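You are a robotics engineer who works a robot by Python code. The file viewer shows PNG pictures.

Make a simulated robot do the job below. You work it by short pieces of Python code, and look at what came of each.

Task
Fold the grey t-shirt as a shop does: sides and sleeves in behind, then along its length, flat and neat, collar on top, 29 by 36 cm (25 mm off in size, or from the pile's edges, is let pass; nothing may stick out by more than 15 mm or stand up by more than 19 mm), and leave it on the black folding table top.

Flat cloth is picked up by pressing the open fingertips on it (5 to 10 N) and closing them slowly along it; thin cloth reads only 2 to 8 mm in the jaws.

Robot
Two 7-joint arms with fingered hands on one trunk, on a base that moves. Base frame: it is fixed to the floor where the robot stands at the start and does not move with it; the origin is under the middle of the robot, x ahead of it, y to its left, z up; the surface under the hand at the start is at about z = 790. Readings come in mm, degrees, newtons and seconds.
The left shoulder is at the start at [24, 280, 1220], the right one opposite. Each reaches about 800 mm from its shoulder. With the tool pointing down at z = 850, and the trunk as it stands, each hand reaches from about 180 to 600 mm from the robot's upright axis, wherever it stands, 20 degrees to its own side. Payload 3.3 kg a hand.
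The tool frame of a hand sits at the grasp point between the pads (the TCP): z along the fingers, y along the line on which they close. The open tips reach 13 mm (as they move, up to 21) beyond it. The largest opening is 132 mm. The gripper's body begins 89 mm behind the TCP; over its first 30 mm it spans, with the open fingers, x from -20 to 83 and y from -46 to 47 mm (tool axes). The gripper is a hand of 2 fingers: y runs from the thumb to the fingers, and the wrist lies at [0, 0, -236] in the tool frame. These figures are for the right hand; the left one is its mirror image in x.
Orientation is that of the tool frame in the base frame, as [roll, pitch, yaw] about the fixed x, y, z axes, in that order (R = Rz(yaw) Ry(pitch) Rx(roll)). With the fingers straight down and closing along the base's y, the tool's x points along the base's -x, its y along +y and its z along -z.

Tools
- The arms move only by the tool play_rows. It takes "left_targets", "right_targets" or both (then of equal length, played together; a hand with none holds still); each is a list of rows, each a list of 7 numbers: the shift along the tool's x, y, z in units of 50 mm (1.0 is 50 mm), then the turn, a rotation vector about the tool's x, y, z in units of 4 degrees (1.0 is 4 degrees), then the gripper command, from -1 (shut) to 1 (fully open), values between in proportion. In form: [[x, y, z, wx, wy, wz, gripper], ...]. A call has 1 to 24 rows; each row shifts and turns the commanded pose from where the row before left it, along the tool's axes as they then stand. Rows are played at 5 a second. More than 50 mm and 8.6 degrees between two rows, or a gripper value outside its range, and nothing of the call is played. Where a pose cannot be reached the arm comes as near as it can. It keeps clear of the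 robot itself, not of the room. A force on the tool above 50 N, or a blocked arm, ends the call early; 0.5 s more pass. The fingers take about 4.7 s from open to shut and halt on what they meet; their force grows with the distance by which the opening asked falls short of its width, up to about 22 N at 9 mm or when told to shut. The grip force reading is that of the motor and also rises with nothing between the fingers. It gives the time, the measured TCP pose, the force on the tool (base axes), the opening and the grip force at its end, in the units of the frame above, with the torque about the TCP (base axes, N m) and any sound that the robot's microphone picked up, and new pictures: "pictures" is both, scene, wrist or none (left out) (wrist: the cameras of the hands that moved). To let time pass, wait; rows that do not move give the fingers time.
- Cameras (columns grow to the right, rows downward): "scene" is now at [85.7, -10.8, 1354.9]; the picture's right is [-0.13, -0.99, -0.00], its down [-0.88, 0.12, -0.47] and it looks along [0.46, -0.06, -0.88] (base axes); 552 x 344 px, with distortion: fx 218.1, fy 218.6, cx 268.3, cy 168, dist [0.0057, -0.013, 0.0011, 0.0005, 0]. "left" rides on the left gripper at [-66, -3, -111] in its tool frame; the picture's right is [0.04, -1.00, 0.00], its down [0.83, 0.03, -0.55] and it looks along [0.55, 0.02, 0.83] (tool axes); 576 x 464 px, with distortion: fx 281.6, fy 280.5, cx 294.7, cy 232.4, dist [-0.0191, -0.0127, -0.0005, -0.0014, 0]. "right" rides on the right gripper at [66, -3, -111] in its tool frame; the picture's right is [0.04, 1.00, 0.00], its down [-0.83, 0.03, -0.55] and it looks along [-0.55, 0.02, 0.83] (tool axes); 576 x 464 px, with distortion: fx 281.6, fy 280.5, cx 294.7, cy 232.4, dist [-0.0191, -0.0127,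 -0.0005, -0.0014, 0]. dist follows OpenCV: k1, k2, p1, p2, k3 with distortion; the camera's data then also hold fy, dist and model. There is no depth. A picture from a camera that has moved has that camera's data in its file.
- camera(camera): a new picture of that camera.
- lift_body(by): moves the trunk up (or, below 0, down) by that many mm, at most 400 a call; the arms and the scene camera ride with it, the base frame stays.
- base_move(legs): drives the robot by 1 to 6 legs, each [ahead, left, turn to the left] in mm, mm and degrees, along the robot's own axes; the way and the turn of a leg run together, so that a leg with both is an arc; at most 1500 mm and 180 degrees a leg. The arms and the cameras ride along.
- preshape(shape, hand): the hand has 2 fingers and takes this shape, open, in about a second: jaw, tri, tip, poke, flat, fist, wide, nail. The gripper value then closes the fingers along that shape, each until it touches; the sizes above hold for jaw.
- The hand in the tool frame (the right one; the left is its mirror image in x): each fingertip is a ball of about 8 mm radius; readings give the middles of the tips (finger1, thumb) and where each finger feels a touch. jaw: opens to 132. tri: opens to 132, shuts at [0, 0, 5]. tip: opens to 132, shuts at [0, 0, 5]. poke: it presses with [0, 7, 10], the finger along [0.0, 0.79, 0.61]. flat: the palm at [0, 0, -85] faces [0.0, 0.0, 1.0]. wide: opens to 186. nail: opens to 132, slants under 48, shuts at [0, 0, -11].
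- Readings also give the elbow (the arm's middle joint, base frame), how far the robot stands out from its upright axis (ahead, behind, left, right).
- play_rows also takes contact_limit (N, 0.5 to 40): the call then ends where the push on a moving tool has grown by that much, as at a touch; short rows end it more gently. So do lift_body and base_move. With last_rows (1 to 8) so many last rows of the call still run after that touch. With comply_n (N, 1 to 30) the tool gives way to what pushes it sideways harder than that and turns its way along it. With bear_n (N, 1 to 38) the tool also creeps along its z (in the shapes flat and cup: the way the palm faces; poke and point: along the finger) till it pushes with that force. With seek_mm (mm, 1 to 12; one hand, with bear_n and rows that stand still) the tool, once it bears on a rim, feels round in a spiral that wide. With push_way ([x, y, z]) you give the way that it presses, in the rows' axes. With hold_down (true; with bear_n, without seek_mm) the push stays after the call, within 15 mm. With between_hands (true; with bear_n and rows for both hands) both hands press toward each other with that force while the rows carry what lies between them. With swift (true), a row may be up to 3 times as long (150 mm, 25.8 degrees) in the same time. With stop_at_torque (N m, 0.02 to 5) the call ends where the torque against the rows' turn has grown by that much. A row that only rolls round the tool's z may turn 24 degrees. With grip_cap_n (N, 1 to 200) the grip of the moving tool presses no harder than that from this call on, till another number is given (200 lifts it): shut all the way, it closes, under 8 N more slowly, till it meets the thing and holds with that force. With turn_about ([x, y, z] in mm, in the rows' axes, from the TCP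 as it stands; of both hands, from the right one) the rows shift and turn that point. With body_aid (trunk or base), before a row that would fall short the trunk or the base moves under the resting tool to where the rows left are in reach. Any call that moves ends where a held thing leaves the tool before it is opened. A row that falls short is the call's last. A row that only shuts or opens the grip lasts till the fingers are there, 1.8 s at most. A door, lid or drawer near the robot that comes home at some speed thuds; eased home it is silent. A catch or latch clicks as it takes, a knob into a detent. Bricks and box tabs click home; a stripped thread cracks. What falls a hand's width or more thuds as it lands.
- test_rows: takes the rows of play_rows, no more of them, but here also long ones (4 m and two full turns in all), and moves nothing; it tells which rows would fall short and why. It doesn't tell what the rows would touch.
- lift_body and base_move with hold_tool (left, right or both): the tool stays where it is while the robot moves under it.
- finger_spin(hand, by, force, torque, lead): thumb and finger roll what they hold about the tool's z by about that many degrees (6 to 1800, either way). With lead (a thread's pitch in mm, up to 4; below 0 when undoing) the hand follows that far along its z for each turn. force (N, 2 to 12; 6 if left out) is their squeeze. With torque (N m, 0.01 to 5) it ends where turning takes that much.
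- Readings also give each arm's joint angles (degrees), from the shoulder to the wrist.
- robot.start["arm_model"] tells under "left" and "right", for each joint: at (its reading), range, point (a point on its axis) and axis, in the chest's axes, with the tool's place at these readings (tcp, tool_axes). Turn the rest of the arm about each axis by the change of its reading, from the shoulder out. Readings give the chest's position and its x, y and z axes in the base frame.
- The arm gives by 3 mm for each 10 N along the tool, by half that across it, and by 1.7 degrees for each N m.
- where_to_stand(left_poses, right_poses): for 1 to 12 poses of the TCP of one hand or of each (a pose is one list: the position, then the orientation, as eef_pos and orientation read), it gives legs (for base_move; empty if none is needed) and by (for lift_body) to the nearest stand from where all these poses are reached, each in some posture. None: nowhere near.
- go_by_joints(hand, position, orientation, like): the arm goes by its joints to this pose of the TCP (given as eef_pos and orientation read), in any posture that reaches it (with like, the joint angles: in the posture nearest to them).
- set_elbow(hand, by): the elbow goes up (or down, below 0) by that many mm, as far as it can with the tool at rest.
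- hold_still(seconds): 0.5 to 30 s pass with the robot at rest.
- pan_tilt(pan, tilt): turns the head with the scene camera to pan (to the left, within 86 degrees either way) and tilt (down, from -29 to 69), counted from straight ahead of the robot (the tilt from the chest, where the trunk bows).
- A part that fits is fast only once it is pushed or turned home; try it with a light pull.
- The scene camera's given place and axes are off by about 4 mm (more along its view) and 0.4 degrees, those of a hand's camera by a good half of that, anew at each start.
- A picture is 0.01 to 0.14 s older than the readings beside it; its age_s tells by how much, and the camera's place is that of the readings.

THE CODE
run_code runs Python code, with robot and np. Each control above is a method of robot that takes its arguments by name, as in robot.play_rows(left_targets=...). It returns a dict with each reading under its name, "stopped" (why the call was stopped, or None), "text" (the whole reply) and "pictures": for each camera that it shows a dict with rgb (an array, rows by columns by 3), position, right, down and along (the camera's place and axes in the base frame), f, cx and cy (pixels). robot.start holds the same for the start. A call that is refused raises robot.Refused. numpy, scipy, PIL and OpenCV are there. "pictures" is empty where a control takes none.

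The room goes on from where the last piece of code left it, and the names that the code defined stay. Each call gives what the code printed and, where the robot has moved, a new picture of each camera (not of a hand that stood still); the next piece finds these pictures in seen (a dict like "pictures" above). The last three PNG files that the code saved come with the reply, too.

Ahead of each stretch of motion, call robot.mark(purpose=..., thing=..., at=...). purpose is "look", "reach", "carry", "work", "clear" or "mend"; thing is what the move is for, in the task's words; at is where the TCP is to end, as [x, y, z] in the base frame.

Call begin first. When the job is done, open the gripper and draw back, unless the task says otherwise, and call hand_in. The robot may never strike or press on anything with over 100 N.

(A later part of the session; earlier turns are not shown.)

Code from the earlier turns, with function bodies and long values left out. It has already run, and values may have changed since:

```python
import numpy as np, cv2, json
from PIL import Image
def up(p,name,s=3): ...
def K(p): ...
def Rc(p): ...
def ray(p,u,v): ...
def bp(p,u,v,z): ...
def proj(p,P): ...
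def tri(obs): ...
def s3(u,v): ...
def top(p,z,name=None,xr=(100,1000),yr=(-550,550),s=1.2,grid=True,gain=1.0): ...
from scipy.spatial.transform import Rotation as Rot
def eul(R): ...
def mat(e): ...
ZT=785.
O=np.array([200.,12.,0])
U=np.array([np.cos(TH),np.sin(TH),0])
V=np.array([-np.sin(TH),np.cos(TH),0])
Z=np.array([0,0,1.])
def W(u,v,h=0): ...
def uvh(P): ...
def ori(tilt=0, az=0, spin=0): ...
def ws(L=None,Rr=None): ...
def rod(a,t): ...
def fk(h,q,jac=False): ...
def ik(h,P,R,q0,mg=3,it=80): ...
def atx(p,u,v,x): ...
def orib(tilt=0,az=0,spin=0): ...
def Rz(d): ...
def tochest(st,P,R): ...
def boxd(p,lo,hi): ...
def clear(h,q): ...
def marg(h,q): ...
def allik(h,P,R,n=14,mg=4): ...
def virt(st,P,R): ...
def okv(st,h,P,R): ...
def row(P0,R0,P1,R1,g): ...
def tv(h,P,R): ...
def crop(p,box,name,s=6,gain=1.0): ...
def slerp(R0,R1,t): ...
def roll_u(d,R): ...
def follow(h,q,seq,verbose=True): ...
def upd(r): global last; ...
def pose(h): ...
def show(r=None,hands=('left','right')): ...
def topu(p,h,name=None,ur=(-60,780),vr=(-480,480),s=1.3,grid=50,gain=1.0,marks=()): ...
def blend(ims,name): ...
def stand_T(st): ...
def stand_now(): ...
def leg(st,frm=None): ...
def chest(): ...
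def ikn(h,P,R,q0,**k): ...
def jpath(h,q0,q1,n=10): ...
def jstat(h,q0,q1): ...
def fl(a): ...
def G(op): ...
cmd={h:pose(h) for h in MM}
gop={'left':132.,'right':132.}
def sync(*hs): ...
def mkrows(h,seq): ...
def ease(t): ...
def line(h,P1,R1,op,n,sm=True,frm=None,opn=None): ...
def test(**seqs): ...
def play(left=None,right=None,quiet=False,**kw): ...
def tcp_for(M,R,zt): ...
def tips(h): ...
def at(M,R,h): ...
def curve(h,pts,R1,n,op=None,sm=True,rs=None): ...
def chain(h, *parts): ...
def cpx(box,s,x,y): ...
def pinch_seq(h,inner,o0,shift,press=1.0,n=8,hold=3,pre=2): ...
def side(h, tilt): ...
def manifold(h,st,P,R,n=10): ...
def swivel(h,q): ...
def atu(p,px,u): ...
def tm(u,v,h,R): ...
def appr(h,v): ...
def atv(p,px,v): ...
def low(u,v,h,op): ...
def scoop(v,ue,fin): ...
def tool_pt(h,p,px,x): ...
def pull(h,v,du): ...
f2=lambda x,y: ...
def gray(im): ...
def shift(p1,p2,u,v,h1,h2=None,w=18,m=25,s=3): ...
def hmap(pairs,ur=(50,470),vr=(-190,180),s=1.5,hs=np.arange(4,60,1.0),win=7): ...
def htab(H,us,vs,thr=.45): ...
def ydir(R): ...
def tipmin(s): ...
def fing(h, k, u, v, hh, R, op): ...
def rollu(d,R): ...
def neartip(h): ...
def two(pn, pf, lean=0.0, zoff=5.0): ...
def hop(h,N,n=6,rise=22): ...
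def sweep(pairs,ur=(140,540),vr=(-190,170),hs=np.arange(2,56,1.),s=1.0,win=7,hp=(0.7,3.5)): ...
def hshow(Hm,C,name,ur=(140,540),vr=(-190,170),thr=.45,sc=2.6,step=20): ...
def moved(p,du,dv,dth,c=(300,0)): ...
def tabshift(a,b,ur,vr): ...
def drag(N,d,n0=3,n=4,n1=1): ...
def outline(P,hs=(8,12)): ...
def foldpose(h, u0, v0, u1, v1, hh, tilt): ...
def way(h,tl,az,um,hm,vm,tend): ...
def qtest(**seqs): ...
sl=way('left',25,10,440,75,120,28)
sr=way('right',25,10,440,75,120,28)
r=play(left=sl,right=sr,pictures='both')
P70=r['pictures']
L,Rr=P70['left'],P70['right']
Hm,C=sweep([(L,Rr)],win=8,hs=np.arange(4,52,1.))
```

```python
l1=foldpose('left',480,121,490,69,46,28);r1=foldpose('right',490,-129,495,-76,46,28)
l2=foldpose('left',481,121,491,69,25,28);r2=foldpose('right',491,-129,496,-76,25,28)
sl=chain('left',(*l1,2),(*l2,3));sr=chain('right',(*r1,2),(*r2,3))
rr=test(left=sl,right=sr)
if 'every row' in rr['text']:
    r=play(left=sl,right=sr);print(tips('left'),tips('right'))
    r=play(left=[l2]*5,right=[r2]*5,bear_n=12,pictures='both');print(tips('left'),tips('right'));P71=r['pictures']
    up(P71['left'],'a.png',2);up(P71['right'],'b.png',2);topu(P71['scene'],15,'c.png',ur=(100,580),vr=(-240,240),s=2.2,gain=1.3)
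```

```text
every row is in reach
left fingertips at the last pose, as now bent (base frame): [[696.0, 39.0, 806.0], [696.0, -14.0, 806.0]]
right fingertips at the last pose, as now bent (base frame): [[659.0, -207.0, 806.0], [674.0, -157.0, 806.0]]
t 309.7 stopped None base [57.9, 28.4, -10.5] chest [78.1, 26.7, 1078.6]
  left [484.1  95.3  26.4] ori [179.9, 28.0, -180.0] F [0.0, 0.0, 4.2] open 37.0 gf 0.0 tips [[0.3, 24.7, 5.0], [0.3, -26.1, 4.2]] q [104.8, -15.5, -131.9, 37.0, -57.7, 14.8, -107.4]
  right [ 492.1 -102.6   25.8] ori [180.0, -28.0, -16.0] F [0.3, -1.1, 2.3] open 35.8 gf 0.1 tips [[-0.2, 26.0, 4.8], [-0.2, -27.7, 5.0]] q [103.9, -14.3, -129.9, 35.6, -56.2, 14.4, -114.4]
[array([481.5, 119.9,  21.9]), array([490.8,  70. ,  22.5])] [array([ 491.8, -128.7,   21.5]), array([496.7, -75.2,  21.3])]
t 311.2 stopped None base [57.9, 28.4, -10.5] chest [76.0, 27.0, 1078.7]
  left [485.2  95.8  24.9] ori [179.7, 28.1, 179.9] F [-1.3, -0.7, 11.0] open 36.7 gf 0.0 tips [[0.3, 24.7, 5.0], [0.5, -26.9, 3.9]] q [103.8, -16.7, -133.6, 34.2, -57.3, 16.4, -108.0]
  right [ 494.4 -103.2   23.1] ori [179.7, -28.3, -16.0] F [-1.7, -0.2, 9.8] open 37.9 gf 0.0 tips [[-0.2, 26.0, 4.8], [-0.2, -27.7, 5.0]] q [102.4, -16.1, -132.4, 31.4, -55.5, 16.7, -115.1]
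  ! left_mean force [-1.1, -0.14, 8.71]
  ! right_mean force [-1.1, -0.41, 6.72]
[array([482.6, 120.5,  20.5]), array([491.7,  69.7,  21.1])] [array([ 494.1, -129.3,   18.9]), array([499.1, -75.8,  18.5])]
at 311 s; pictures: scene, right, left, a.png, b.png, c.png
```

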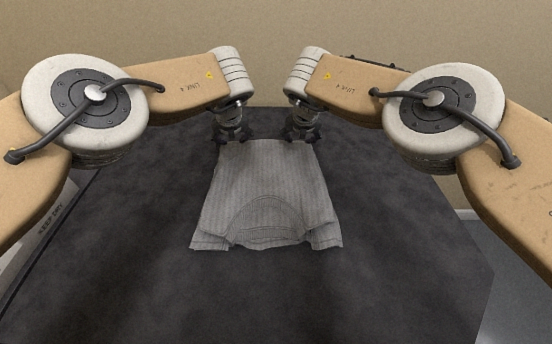

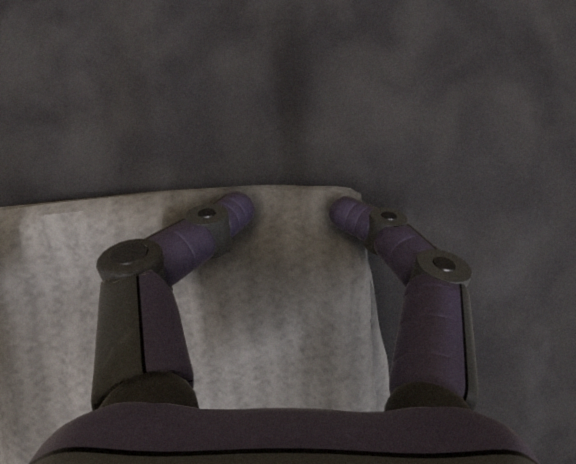

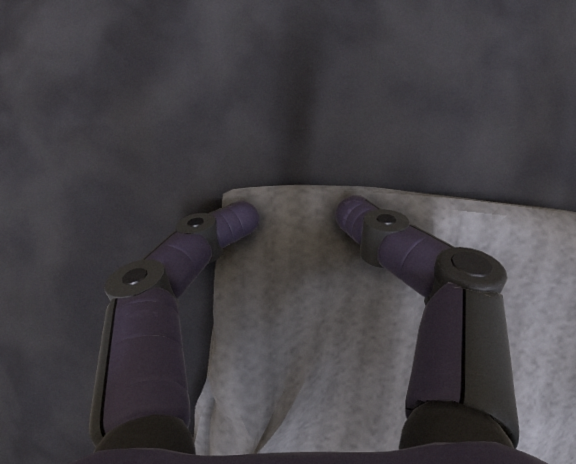

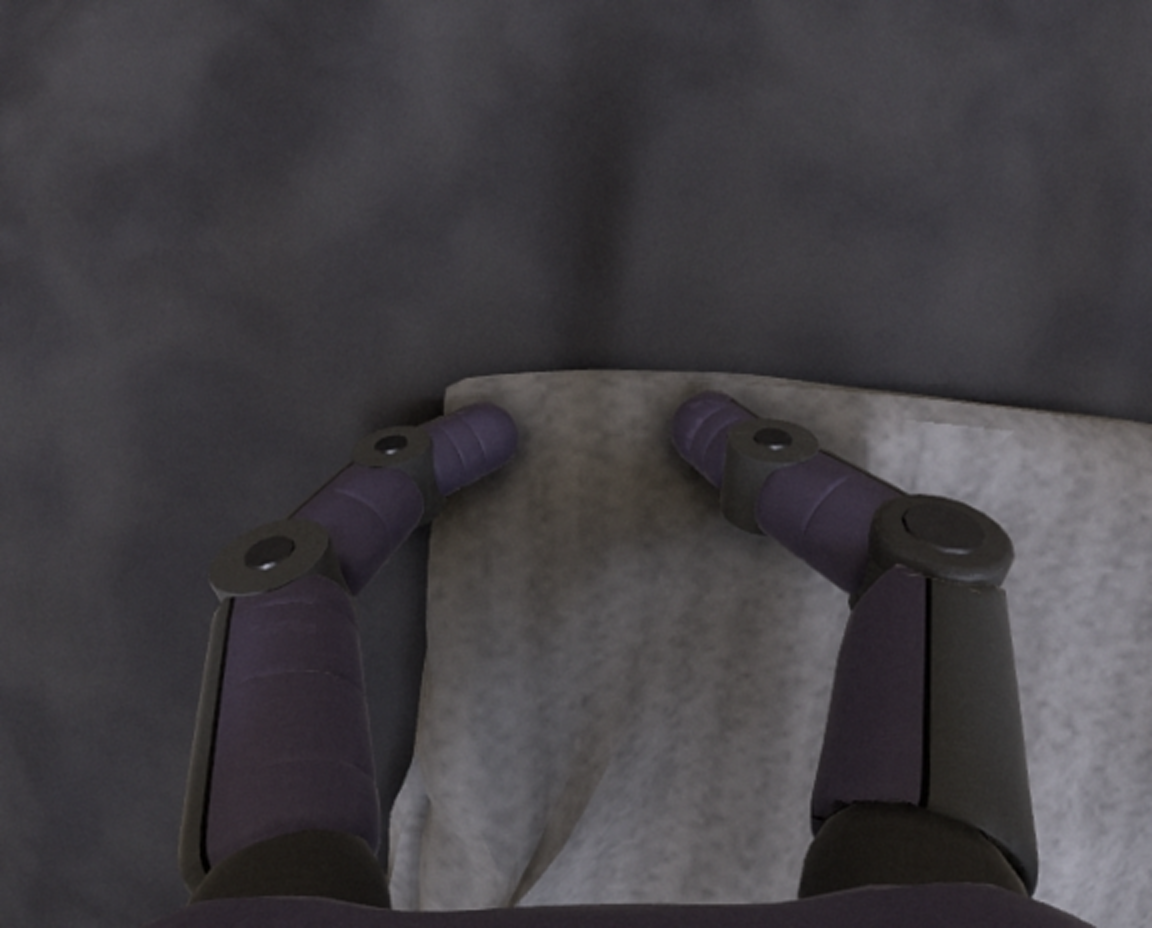

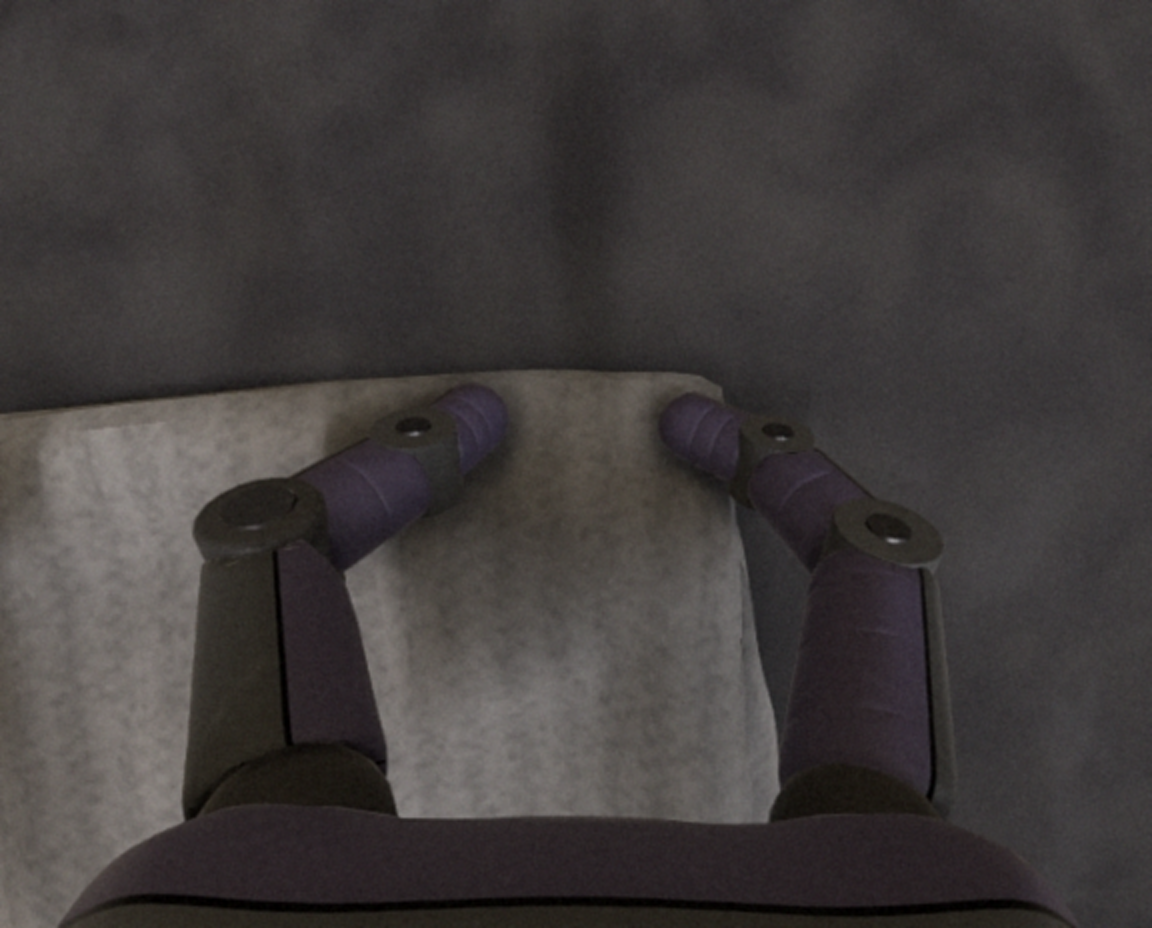

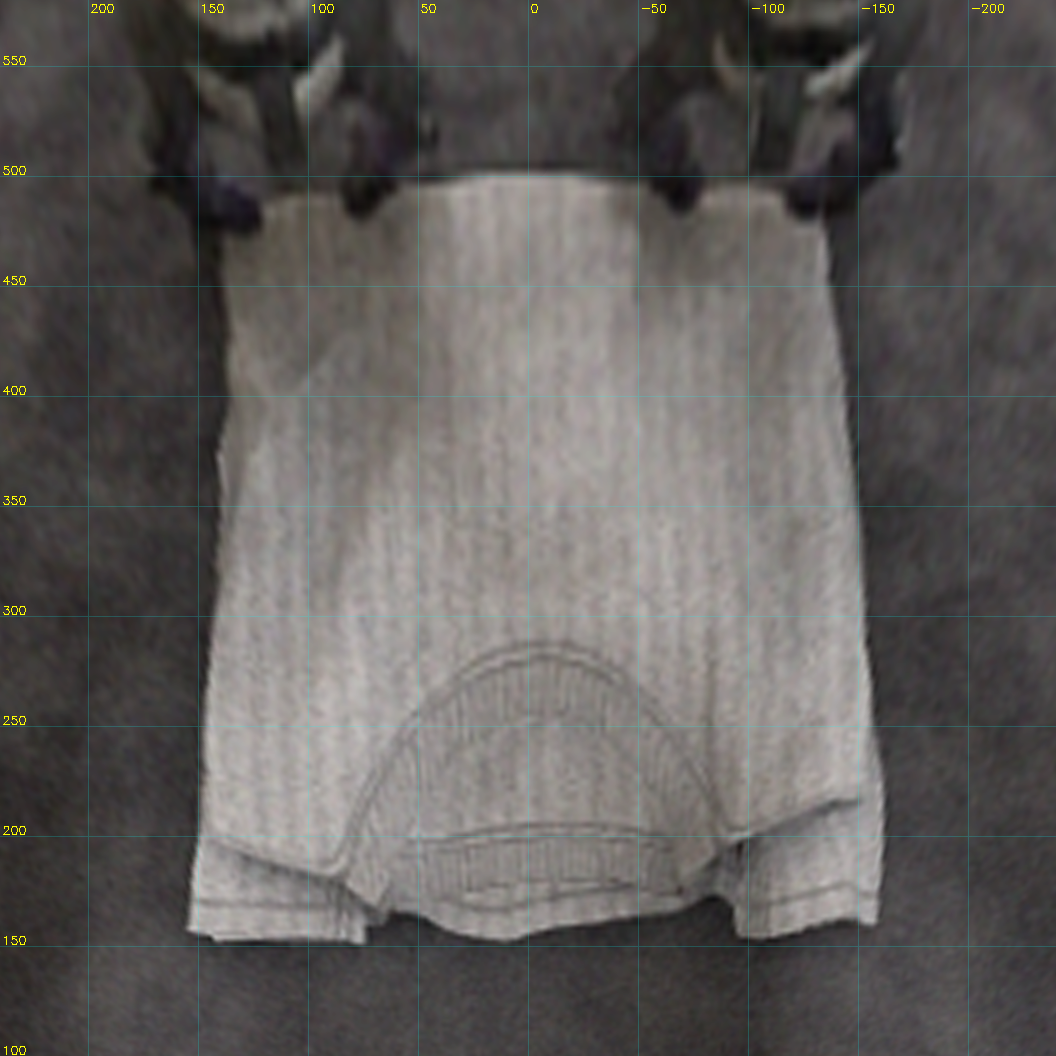

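```python
sync()
def far_edge(P):
    res=[]
    for h in ('left','right'):
        p=P[h];g=cv2.GaussianBlur(p['rgb'].astype(np.float32).mean(2),(0,0),.7);o=[]
        for x in range(4,572,24):
            col=g[120:260,x];d=col[2:]-col[:-2]
            idx=np.where((d>11)&(col[2:]>np.median(col[:25])+4))[0]
            if len(idx): i=idx[0];j=i+np.argmax(d[i:i+3]);q=uvh(bp(p,x,121+j,785+14));o.append((int(round(q[1])),int(round(q[0]))))
        print(h,[a for a in o if -150<a[0]<140])
far_edge(P71)
lN=(*cmd['left'],gop['left']);rN=(*cmd['right'],gop['right'])
Rl2=Rot.from_euler('z',-4,degrees=True).as_matrix()@lN[1]; Rr2=Rot.from_euler('z',2,degrees=True).as_matrix()@rN[1]
sl=line('left',lN[0]+U*8+V*1.5,Rl2,None,5,sm=False);sr=line('right',rN[0]+U*4-V*2,Rr2,None,5,sm=False)
sl+=sl[-1:];sr+=sr[-1:]
rr=test(left=sl,right=sr)
if 'every row' in rr['text']:
    r=play(left=sl,right=sr,bear_n=10,pictures='both');print(tips('left'),tips('right'));P72=r['pictures'];far_edge(P72)
    topu(P72['scene'],15,'c.png',ur=(100,580),vr=(-240,240),s=2.2,gain=1.3)
```

```text
left [(124, 497), (113, 500), (101, 502), (89, 503), (77, 505), (66, 507), (54, 507), (42, 508), (30, 508), (18, 508), (6, 509), (-7, 509), (-19, 510), (-32, 511)]
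right [(39, 509), (26, 509), (14, 509), (2, 510), (-10, 510), (-22, 511), (-34, 511), (-45, 512), (-57, 512), (-69, 512), (-80, 512), (-92, 512), (-103, 511), (-115, 510), (-127, 509)]
every row is in reach
left fingertips at the last pose, as now bent (base frame): [[709.0, 38.0, 801.0], [704.0, -14.0, 802.0]]
right fingertips at the last pose, as now bent (base frame): [[667.0, -211.0, 800.0], [680.0, -160.0, 799.0]]
t 312.9 stopped None base [57.9, 28.4, -10.5] chest [77.0, 27.1, 1078.5]
  left [493.5  97.1  23.2] ori [179.9, 28.0, 175.8] F [-1.3, 0.2, 5.7] open 38.6 gf 2.2 tips [[0.5, 27.0, 4.9], [-0.3, -25.7, 4.0]] q [103.7, -15.1, -134.2, 34.5, -54.1, 17.5, -111.7]
  right [ 498.5 -103.9   22.9] ori [179.8, -28.2, -14.3] F [-1.8, 0.5, 8.5] open 37.2 gf 0.1 tips [[-0.3, 26.3, 5.8], [0.3, -27.5, 3.9]] q [102.4, -15.3, -132.5, 31.7, -54.3, 17.1, -116.7]
[array([492.2, 124.1,  18.7]), array([498.7,  71.8,  19.8])] [array([ 499.4, -130.3,   17.7]), array([502.3, -76.6,  19.5])]
left [(112, 503), (100, 505), (89, 507), (65, 509), (54, 510), (42, 510), (30, 509), (18, 510), (6, 510), (-6, 511), (-18, 512), (-31, 513)]
right [(38, 511), (26, 510), (13, 511), (1, 511), (-11, 512), (-22, 512), (-34, 513), (-46, 513), (-57, 514), (-80, 514), (-92, 514), (-104, 513), (-115, 512)]
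at 313 s; pictures: scene, right, left, c.png
```

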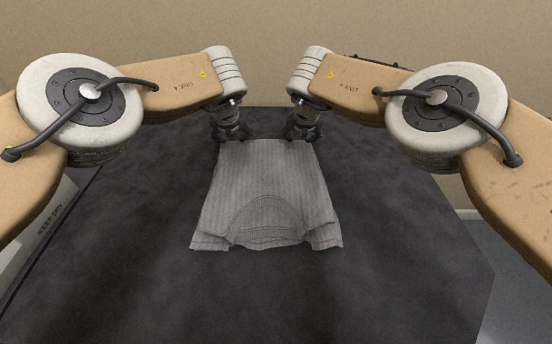

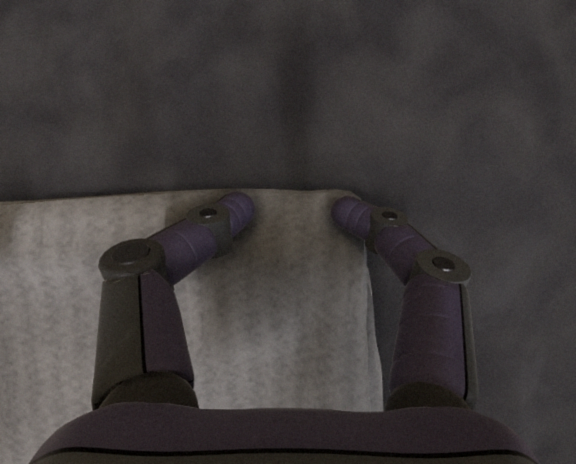

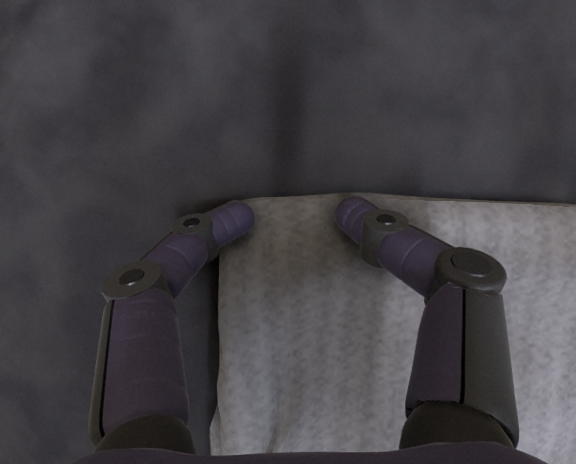

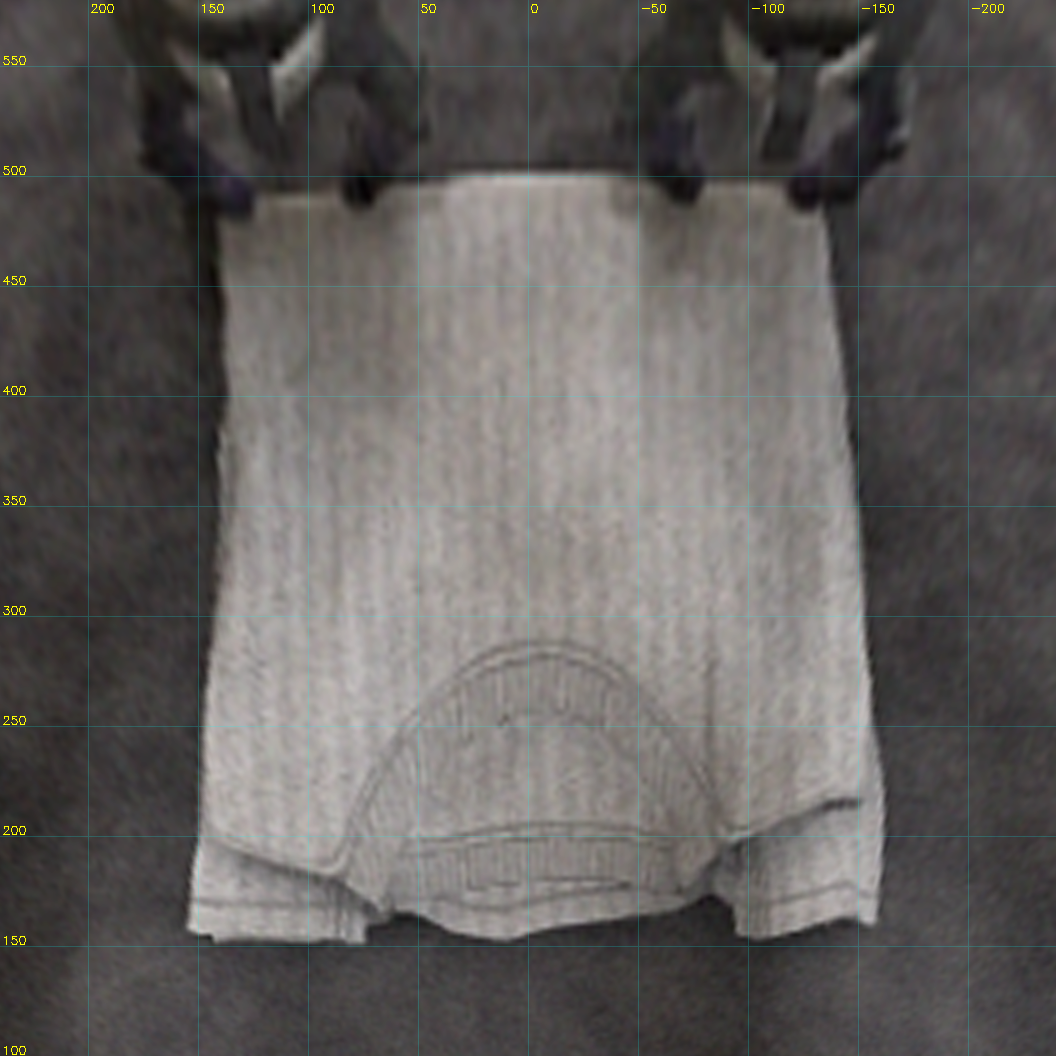

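```python
sync()
robot.mark(purpose='reach',thing='grey t-shirt: hem corners',at=fl(W(180,118,30)))
Rl,Rr_=cmd['left'][1],cmd['right'][1]
Rl=ori(28,0,0);Rr_=ori(28,0,180)
def at_(h,u,hh=85): return (W(u,95 if h=='left' else -108,hh),Rl if h=='left' else Rr_,38)
sl=hop('left',at_('left',470),5,24);sr=hop('right',at_('right',470),5,24)
fl_=sl+line('left',*at_('left',290),8,frm=sl[-1]);fr_=sr+line('right',*at_('right',290),8,frm=sr[-1])
rr=test(left=fl_,right=fr_)
SEQ=[]
if 'every row' in rr['text']:
    r=play(left=sl,right=sr,pictures='both',quiet=True);SEQ.append(r['pictures'])
    for u in (410,350,290):
        r=play(left=line('left',*at_('left',u),2,sm=False),right=line('right',*at_('right',u),2,sm=False),pictures='both',quiet=True);SEQ.append(r['pictures'])
    show()
    blend([np.vstack([S_[h]['rgb'] for S_ in SEQ[::3]]) for h in ('left','right')],'a.png')
    blend([np.vstack([S_[h]['rgb'] for S_ in SEQ[1:3]]) for h in ('left','right')],'b.png')
```

```text
every row is in reach
left fingertips at the last pose, as now bent (base frame): [[511.0, 76.0, 863.0], [501.0, 24.0, 864.0]]
right fingertips at the last pose, as now bent (base frame): [[462.0, -178.0, 862.0], [472.0, -125.0, 863.0]]
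t 318.5 stopped None base [57.9, 28.4, -10.5] chest [77.1, 26.9, 1078.7]
  left [291.4  94.4  82.2] ori [-179.9, 28.2, 169.1] F [-0.2, -0.2, 0.1] open 37.9 gf 0.1 tips [[0.5, 27.0, 4.9], [0.2, -27.8, 5.1]] q [125.2, 6.0, -110.6, 115.1, -70.1, -6.2, -72.7]
  right [ 290.1 -109.3   82.3] ori [-179.7, -28.1, -10.8] F [-0.3, -0.4, 0.2] open 36.5 gf 0.0 tips [[-0.3, 26.3, 5.8], [-0.4, -28.2, 4.4]] q [125.7, 6.2, -111.0, 115.9, -69.7, -5.9, -71.8]
at 319 s; pictures: scene, right, left, a.png, b.png
```

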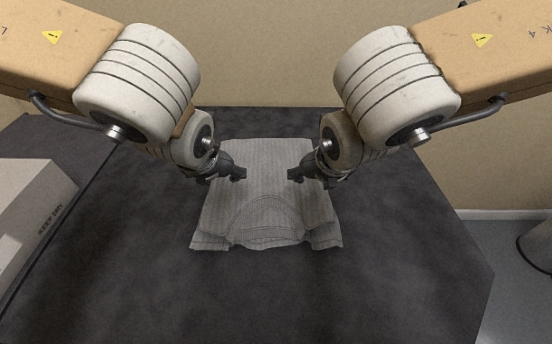

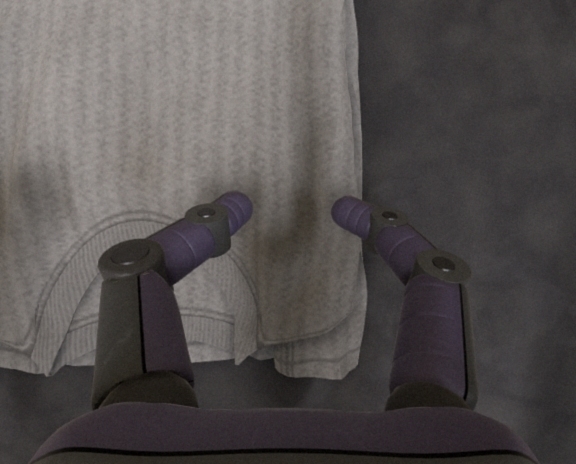

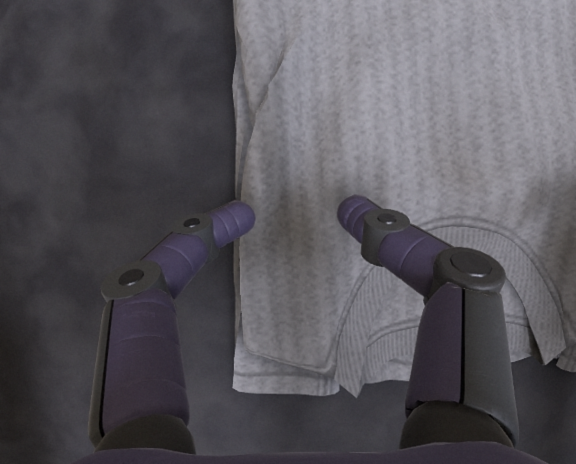

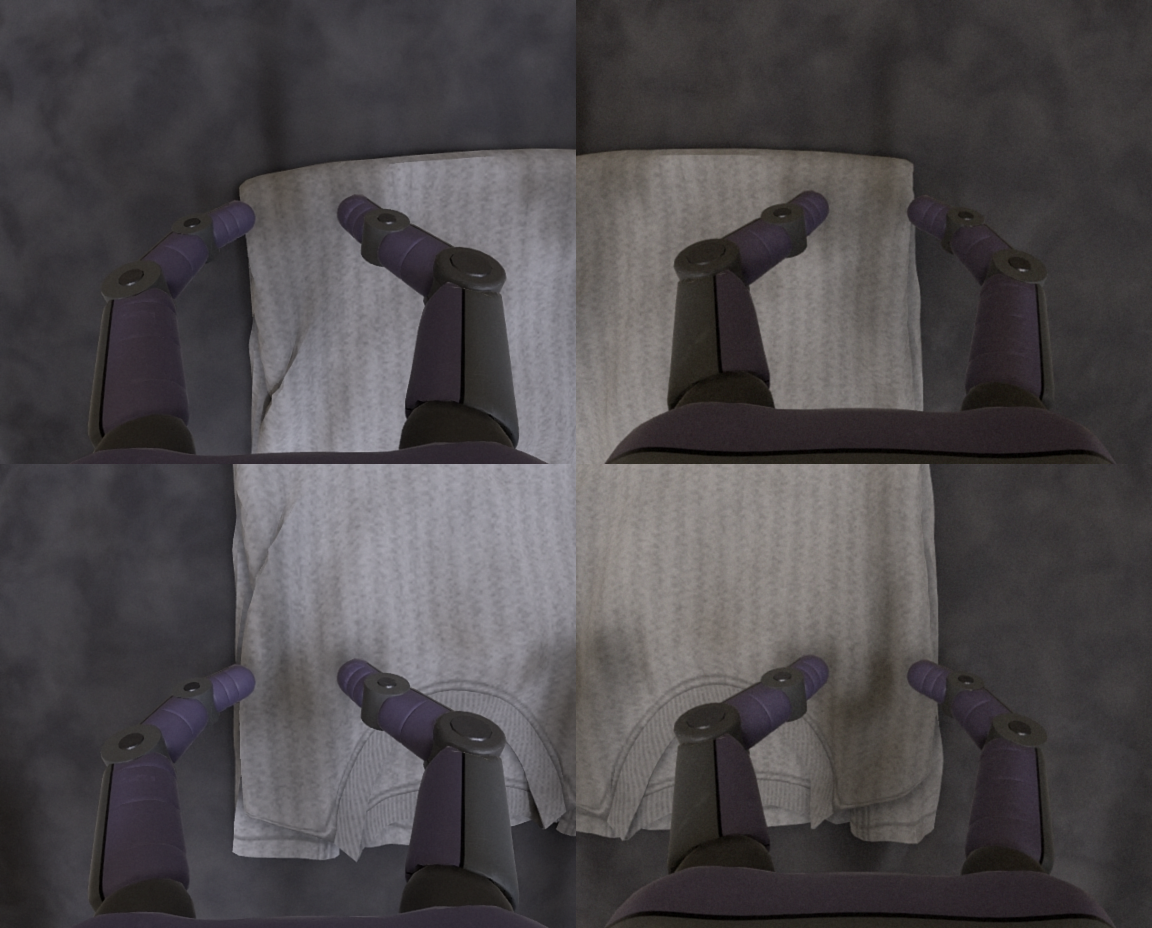

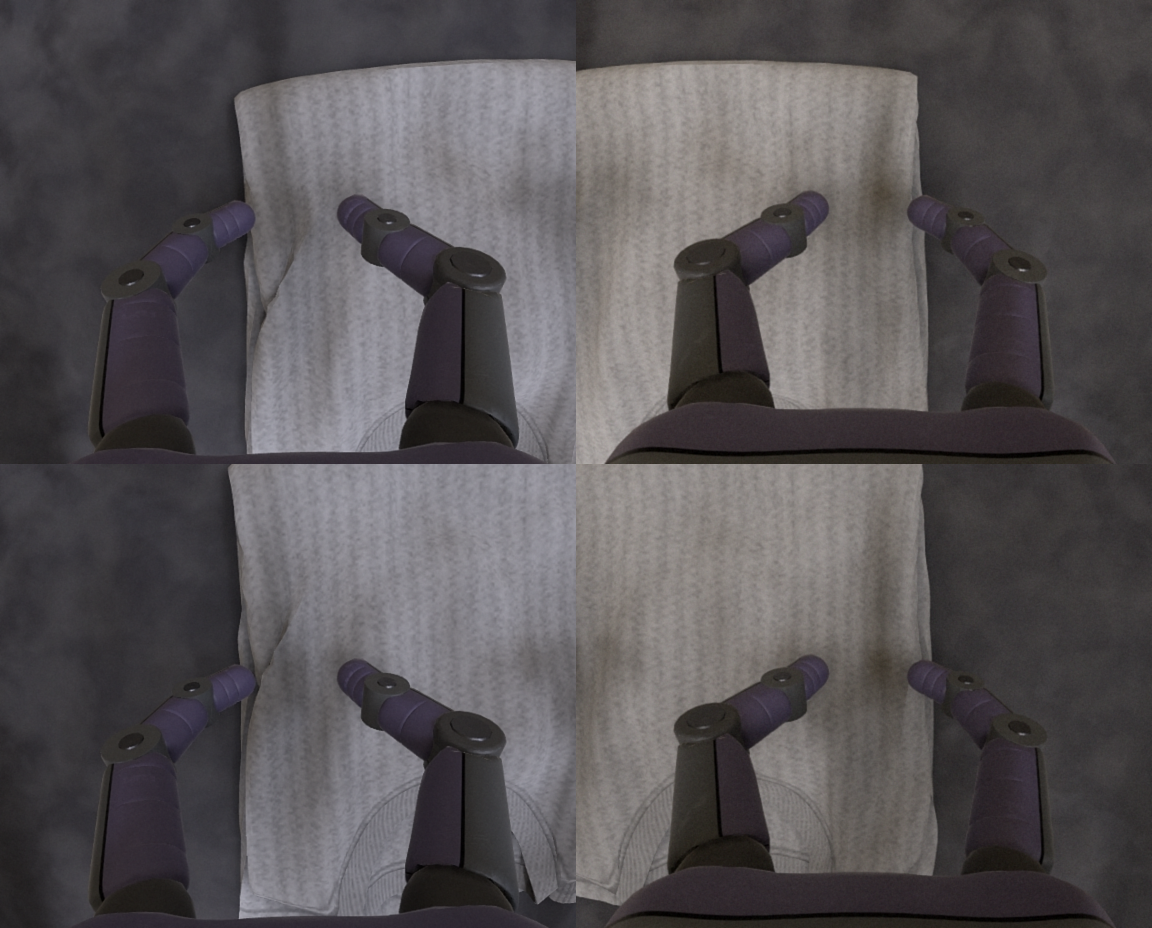

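```python
from scipy.optimize import least_squares
def fmask(h):
    m=np.ones((464,576),np.uint8)
    if h=='left':
        cv2.fillPoly(m,[np.array([(80,464),(96,270),(175,210),(245,193),(262,205),(260,232),(222,262),(186,305),(198,464)]),np.array([(395,464),(402,380),(420,303),(358,262),(330,210),(350,189),(410,208),(510,250),(525,464)]),np.array([(60,464),(100,438),(520,432),(576,460),(576,464)])],0)
    else:
        cv2.fillPoly(m,[np.array([(86,420),(92,245),(190,200),(238,185),(260,205),(238,255),(182,292),(203,420)]),np.array([(382,420),(395,285),(362,250),(325,215),(340,190),(400,202),(476,255),(482,420)]),np.array([(20,464),(50,425),(100,396),(480,402),(545,464)])],0)
    return m
FM={h:fmask(h) for h in ('left','right')}
def prep(p,h):
    g=np.log(p['rgb'].astype(np.float32).mean(2)+5);m=FM[h].astype(np.float32)
    G=lambda x,s:cv2.GaussianBlur(x*m,(0,0),s)/np.maximum(cv2.GaussianBlur(m,(0,0),s),1e-3)
    q=dict(p);q['f1']=np.clip(G(g,.8)-G(g,3.5),-.08,.08)*m;q['f2']=np.clip(G(g,2)-G(g,10),-.1,.1)*m;q['m']=m;q['g']=p['rgb'].astype(np.float32).mean(2);return q
def grid(ur,vr,s=1.):
    us=ur[1]-(np.arange(int((ur[1]-ur[0])*s))+.5)/s;vs=vr[1]-(np.arange(int((vr[1]-vr[0])*s))+.5)/s
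    return np.meshgrid(us,vs,indexing='ij')
def warp(p,keys,A,B,H):
    Pw=O+A.reshape(-1,1)*U+B.reshape(-1,1)*V+(ZT+np.broadcast_to(H,A.shape).reshape(-1,1))*Z
    uv=proj(p,Pw).astype(np.float32);x,y=uv[:,0].reshape(A.shape),uv[:,1].reshape(A.shape)
    d=Pw-np.array(p['position']);ok=((d@np.array(p['along']))/np.linalg.norm(d,axis=1)>.55).reshape(A.shape)
    return [cv2.remap(p[k],x,y,cv2.INTER_LINEAR)*ok for k in keys]
def match(a,b,u,v,h,key,R=16,M=14):
    A,B=grid((u-R-M,u+R+M),(v-R-M,v+R+M),1.5);m=int(M*1.5)
    fa,ma,ga=warp(a,(key,'m','g'),A[m:-m,m:-m],B[m:-m,m:-m],h)
    if ma.mean()<.97: return
    if (key=='f2' and ga.max()>92) or (key=='f1' and ga.min()<85): return
    fb,mb=warp(b,(key,'m'),A,B,h)
    if mb[m:-m,m:-m].mean()<.97: return
    res=cv2.matchTemplate(fb,fa,cv2.TM_CCOEFF_NORMED);i,j=np.unravel_index(res.argmax(),res.shape)
    if res.max()<(.5 if key=='f1' else .7) or min(i,j)==0 or max(i,j)==res.shape[0]-1: return
    sp=lambda l,c,r:.5*(l-r)/(l-2*c+r)
    di=i+sp(*res[i-1:i+2,j])-m;dj=j+sp(*res[i,j-1:j+2])-m
    return proj(a,W(u,v,h))[0],proj(b,W(u-di/1.5,v-dj/1.5,h))[0]
def adj(p,x):
    q=dict(p);Rm=Rot.from_rotvec(np.radians(x[3:6])).as_matrix();q['position']=np.array(p['position'])+x[:3]
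    for k in ('right','down','along'): q[k]=Rm@np.array(p[k])
    return q
def bundle(views,pairs,ur=(170,510),vr=(-330,320)):
    ms=[]
    for i,j in pairs:
        for u in range(ur[0],ur[1],24):
            for v in range(vr[0],vr[1],24):
                tab=(v>165 or v<-190);
                if not tab and not -135<v<115: continue
                m=match(views[i],views[j],u,v,5 if tab else 24,'f2' if tab else 'f1',R=22 if tab else 13,M=6 if tab else 12)
                if m: ms.append((i,j,tab,m))
    I=np.array([m[0] for m in ms]);J=np.array([m[1] for m in ms]);T=np.array([m[2] for m in ms])
    da=np.array([ray(views[m[0]],*m[3][0]) for m in ms]);db=np.array([ray(views[m[1]],*m[3][1]) for m in ms])
    pos=np.array([v['position'] for v in views])
    def res(x):
        x=x.reshape(-1,6);Rm=Rot.from_rotvec(np.radians(x[:,3:])).as_matrix();o=pos+x[:,:3]
        a=np.einsum('nij,nj->ni',Rm[I],da);b=np.einsum('nij,nj->ni',Rm[J],db);oa,ob=o[I],o[J]
        n=np.cross(a,b);n/=np.linalg.norm(n,axis=1)[:,None];e=((ob-oa)*n).sum(1)
        pa=oa+a*((790-oa[:,2])/a[:,2])[:,None];pb=ob+b*((790-ob[:,2])/b[:,2])[:,None]
        return np.r_[e[~T]/.3,(pa-pb)[T][:,:2].ravel()/.6,(x[:,:3]/1.).ravel(),(x[:,3:]/.25).ravel()]
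    s=least_squares(res,np.zeros(6*len(views)),loss='soft_l1');x=s.x.reshape(-1,6)
    print(len(ms),'matches, table',T.sum(),'median res',np.median(abs(res(s.x*0))).round(2),'->',np.median(abs(res(s.x))).round(2));print(x.round(2))
    return [adj(v,xx) for v,xx in zip(views,x)]
def msweep(views,pairs,ur=(140,540),vr=(-190,170),hs=np.arange(4,50,1.),win=5):
    A,B=grid(ur,vr);vol=[];G=lambda x:cv2.GaussianBlur(x,(0,0),win)
    for h in hs:
        w=[warp(v,('f1','m'),A,B,h) for v in views];num=0;den=0
        for i,j in pairs:
            m=((w[i][1]>.99)&(w[j][1]>.99)).astype(np.float32);a,b=w[i][0]*m,w[j][0]*m
            ww=np.clip(G(m)*2-.6,0,1);num=num+ww*G(a*b)/np.sqrt(G(a*a)*G(b*b)+1e-10);den=den+ww
        vol.append(num/(den+.4))
    vol=np.array(vol);return hs[vol.argmax(0)],vol.max(0)
views=[prep(S_[h],h) for h in ('left','right') for S_ in SEQ]
pairs=[(0,1),(1,2),(2,3),(0,2),(1,3),(4,5),(5,6),(6,7),(4,6),(5,7),(0,4),(1,5),(2,6),(3,7)]
vw=bundle(views,pairs)
Hm,C=msweep(vw,pairs+[(0,3),(4,7),(2,7),(3,6),(1,6),(2,5)]);hshow(Hm,C,'a.png',thr=.2)
```

```text
386 matches, table 133 median res 1.49 -> 0.23
[[ 0.4  0.6 -4.3  0.   0.  -0.1]
 [ 0.6  0.1 -3.7 -0.  -0.1 -0.1]
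 [ 1.  -0.5 -4.3  0.  -0.  -0.1]
 [ 0.1 -0.8 -3.1 -0.  -0.2 -0.1]
 [-1.4  0.4  2.7  0.1  0.   0.1]
 [-1.   0.5  3.2  0.1 -0.   0.2]
 [ 0.1 -0.2  2.6  0.1  0.1  0.2]
 [-0.3 -0.2  3.6  0.1 -0.   0.2]]
at 319 s; pictures: a.png
```

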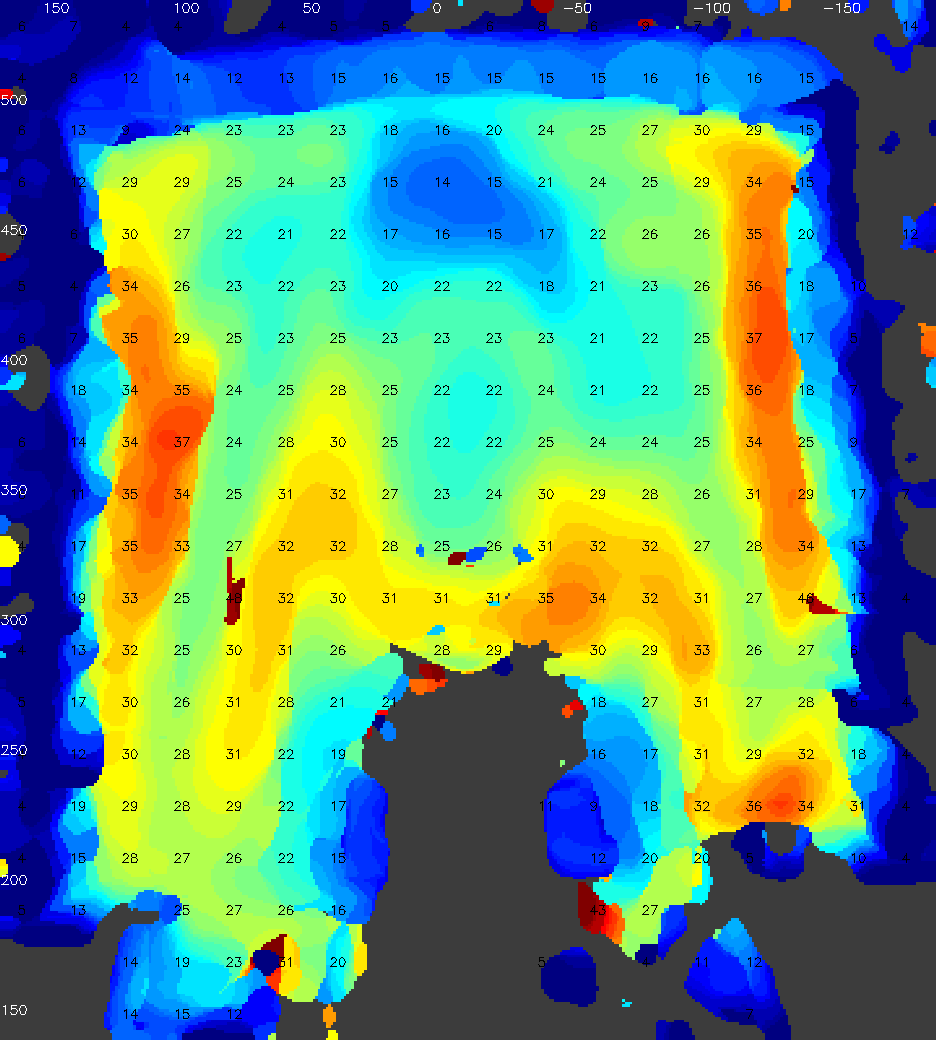

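```python
def mosaic(vs,H,name,ur=(130,540),vr=(-195,175),s=2.6):
    A,B=grid(ur,vr,s);num=0;den=0
    for p in vs:
        g,m=warp(p,('g','m'),A,B,H);c=uvh(p['position']);w=(m>.99)*np.exp(-((A-c[0])**2+(B-c[1])**2)/2/45**2)+1e-30*(m>.99)
        num=num+w*g;den=den+w
    im=np.clip(num/np.maximum(den,1e-35)*1.35,0,255).astype(np.uint8);im=np.dstack([im]*3);ov=im.copy()
    for u in range(140,ur[1],20): cv2.line(ov,(0,int((ur[1]-u)*s)),(2000,int((ur[1]-u)*s)),(0,255,255),1)
    for v in range(-180,vr[1],20): cv2.line(ov,(int((vr[1]-v)*s),0),(int((vr[1]-v)*s),2000),(0,255,255),1)
    im=cv2.addWeighted(ov,.15,im,.85,0)
    for u in range(140,ur[1],20): cv2.putText(im,str(u),(0,int((ur[1]-u)*s)),0,.4,(255,255,0),1)
    for v in range(-180,vr[1],20): cv2.putText(im,str(v),(int((vr[1]-v)*s)-10,12),0,.4,(255,255,0),1)
    Image.fromarray(im).save(name)
mosaic(vw,13,'a.png')
up(SEQ[3]['left'],'b.png',2);up(SEQ[3]['right'],'c.png',2)
msk=(C>.3);A,B=grid((140,540),(-190,170));ins=msk&(A>200)&(A<495)&(B>-138)&(B<122)
print(np.percentile(Hm[ins],[5,25,50,75,95,99]))
```

```text
[15. 22. 26. 30. 35. 37.]
at 319 s; pictures: a.png, b.png, c.png
```

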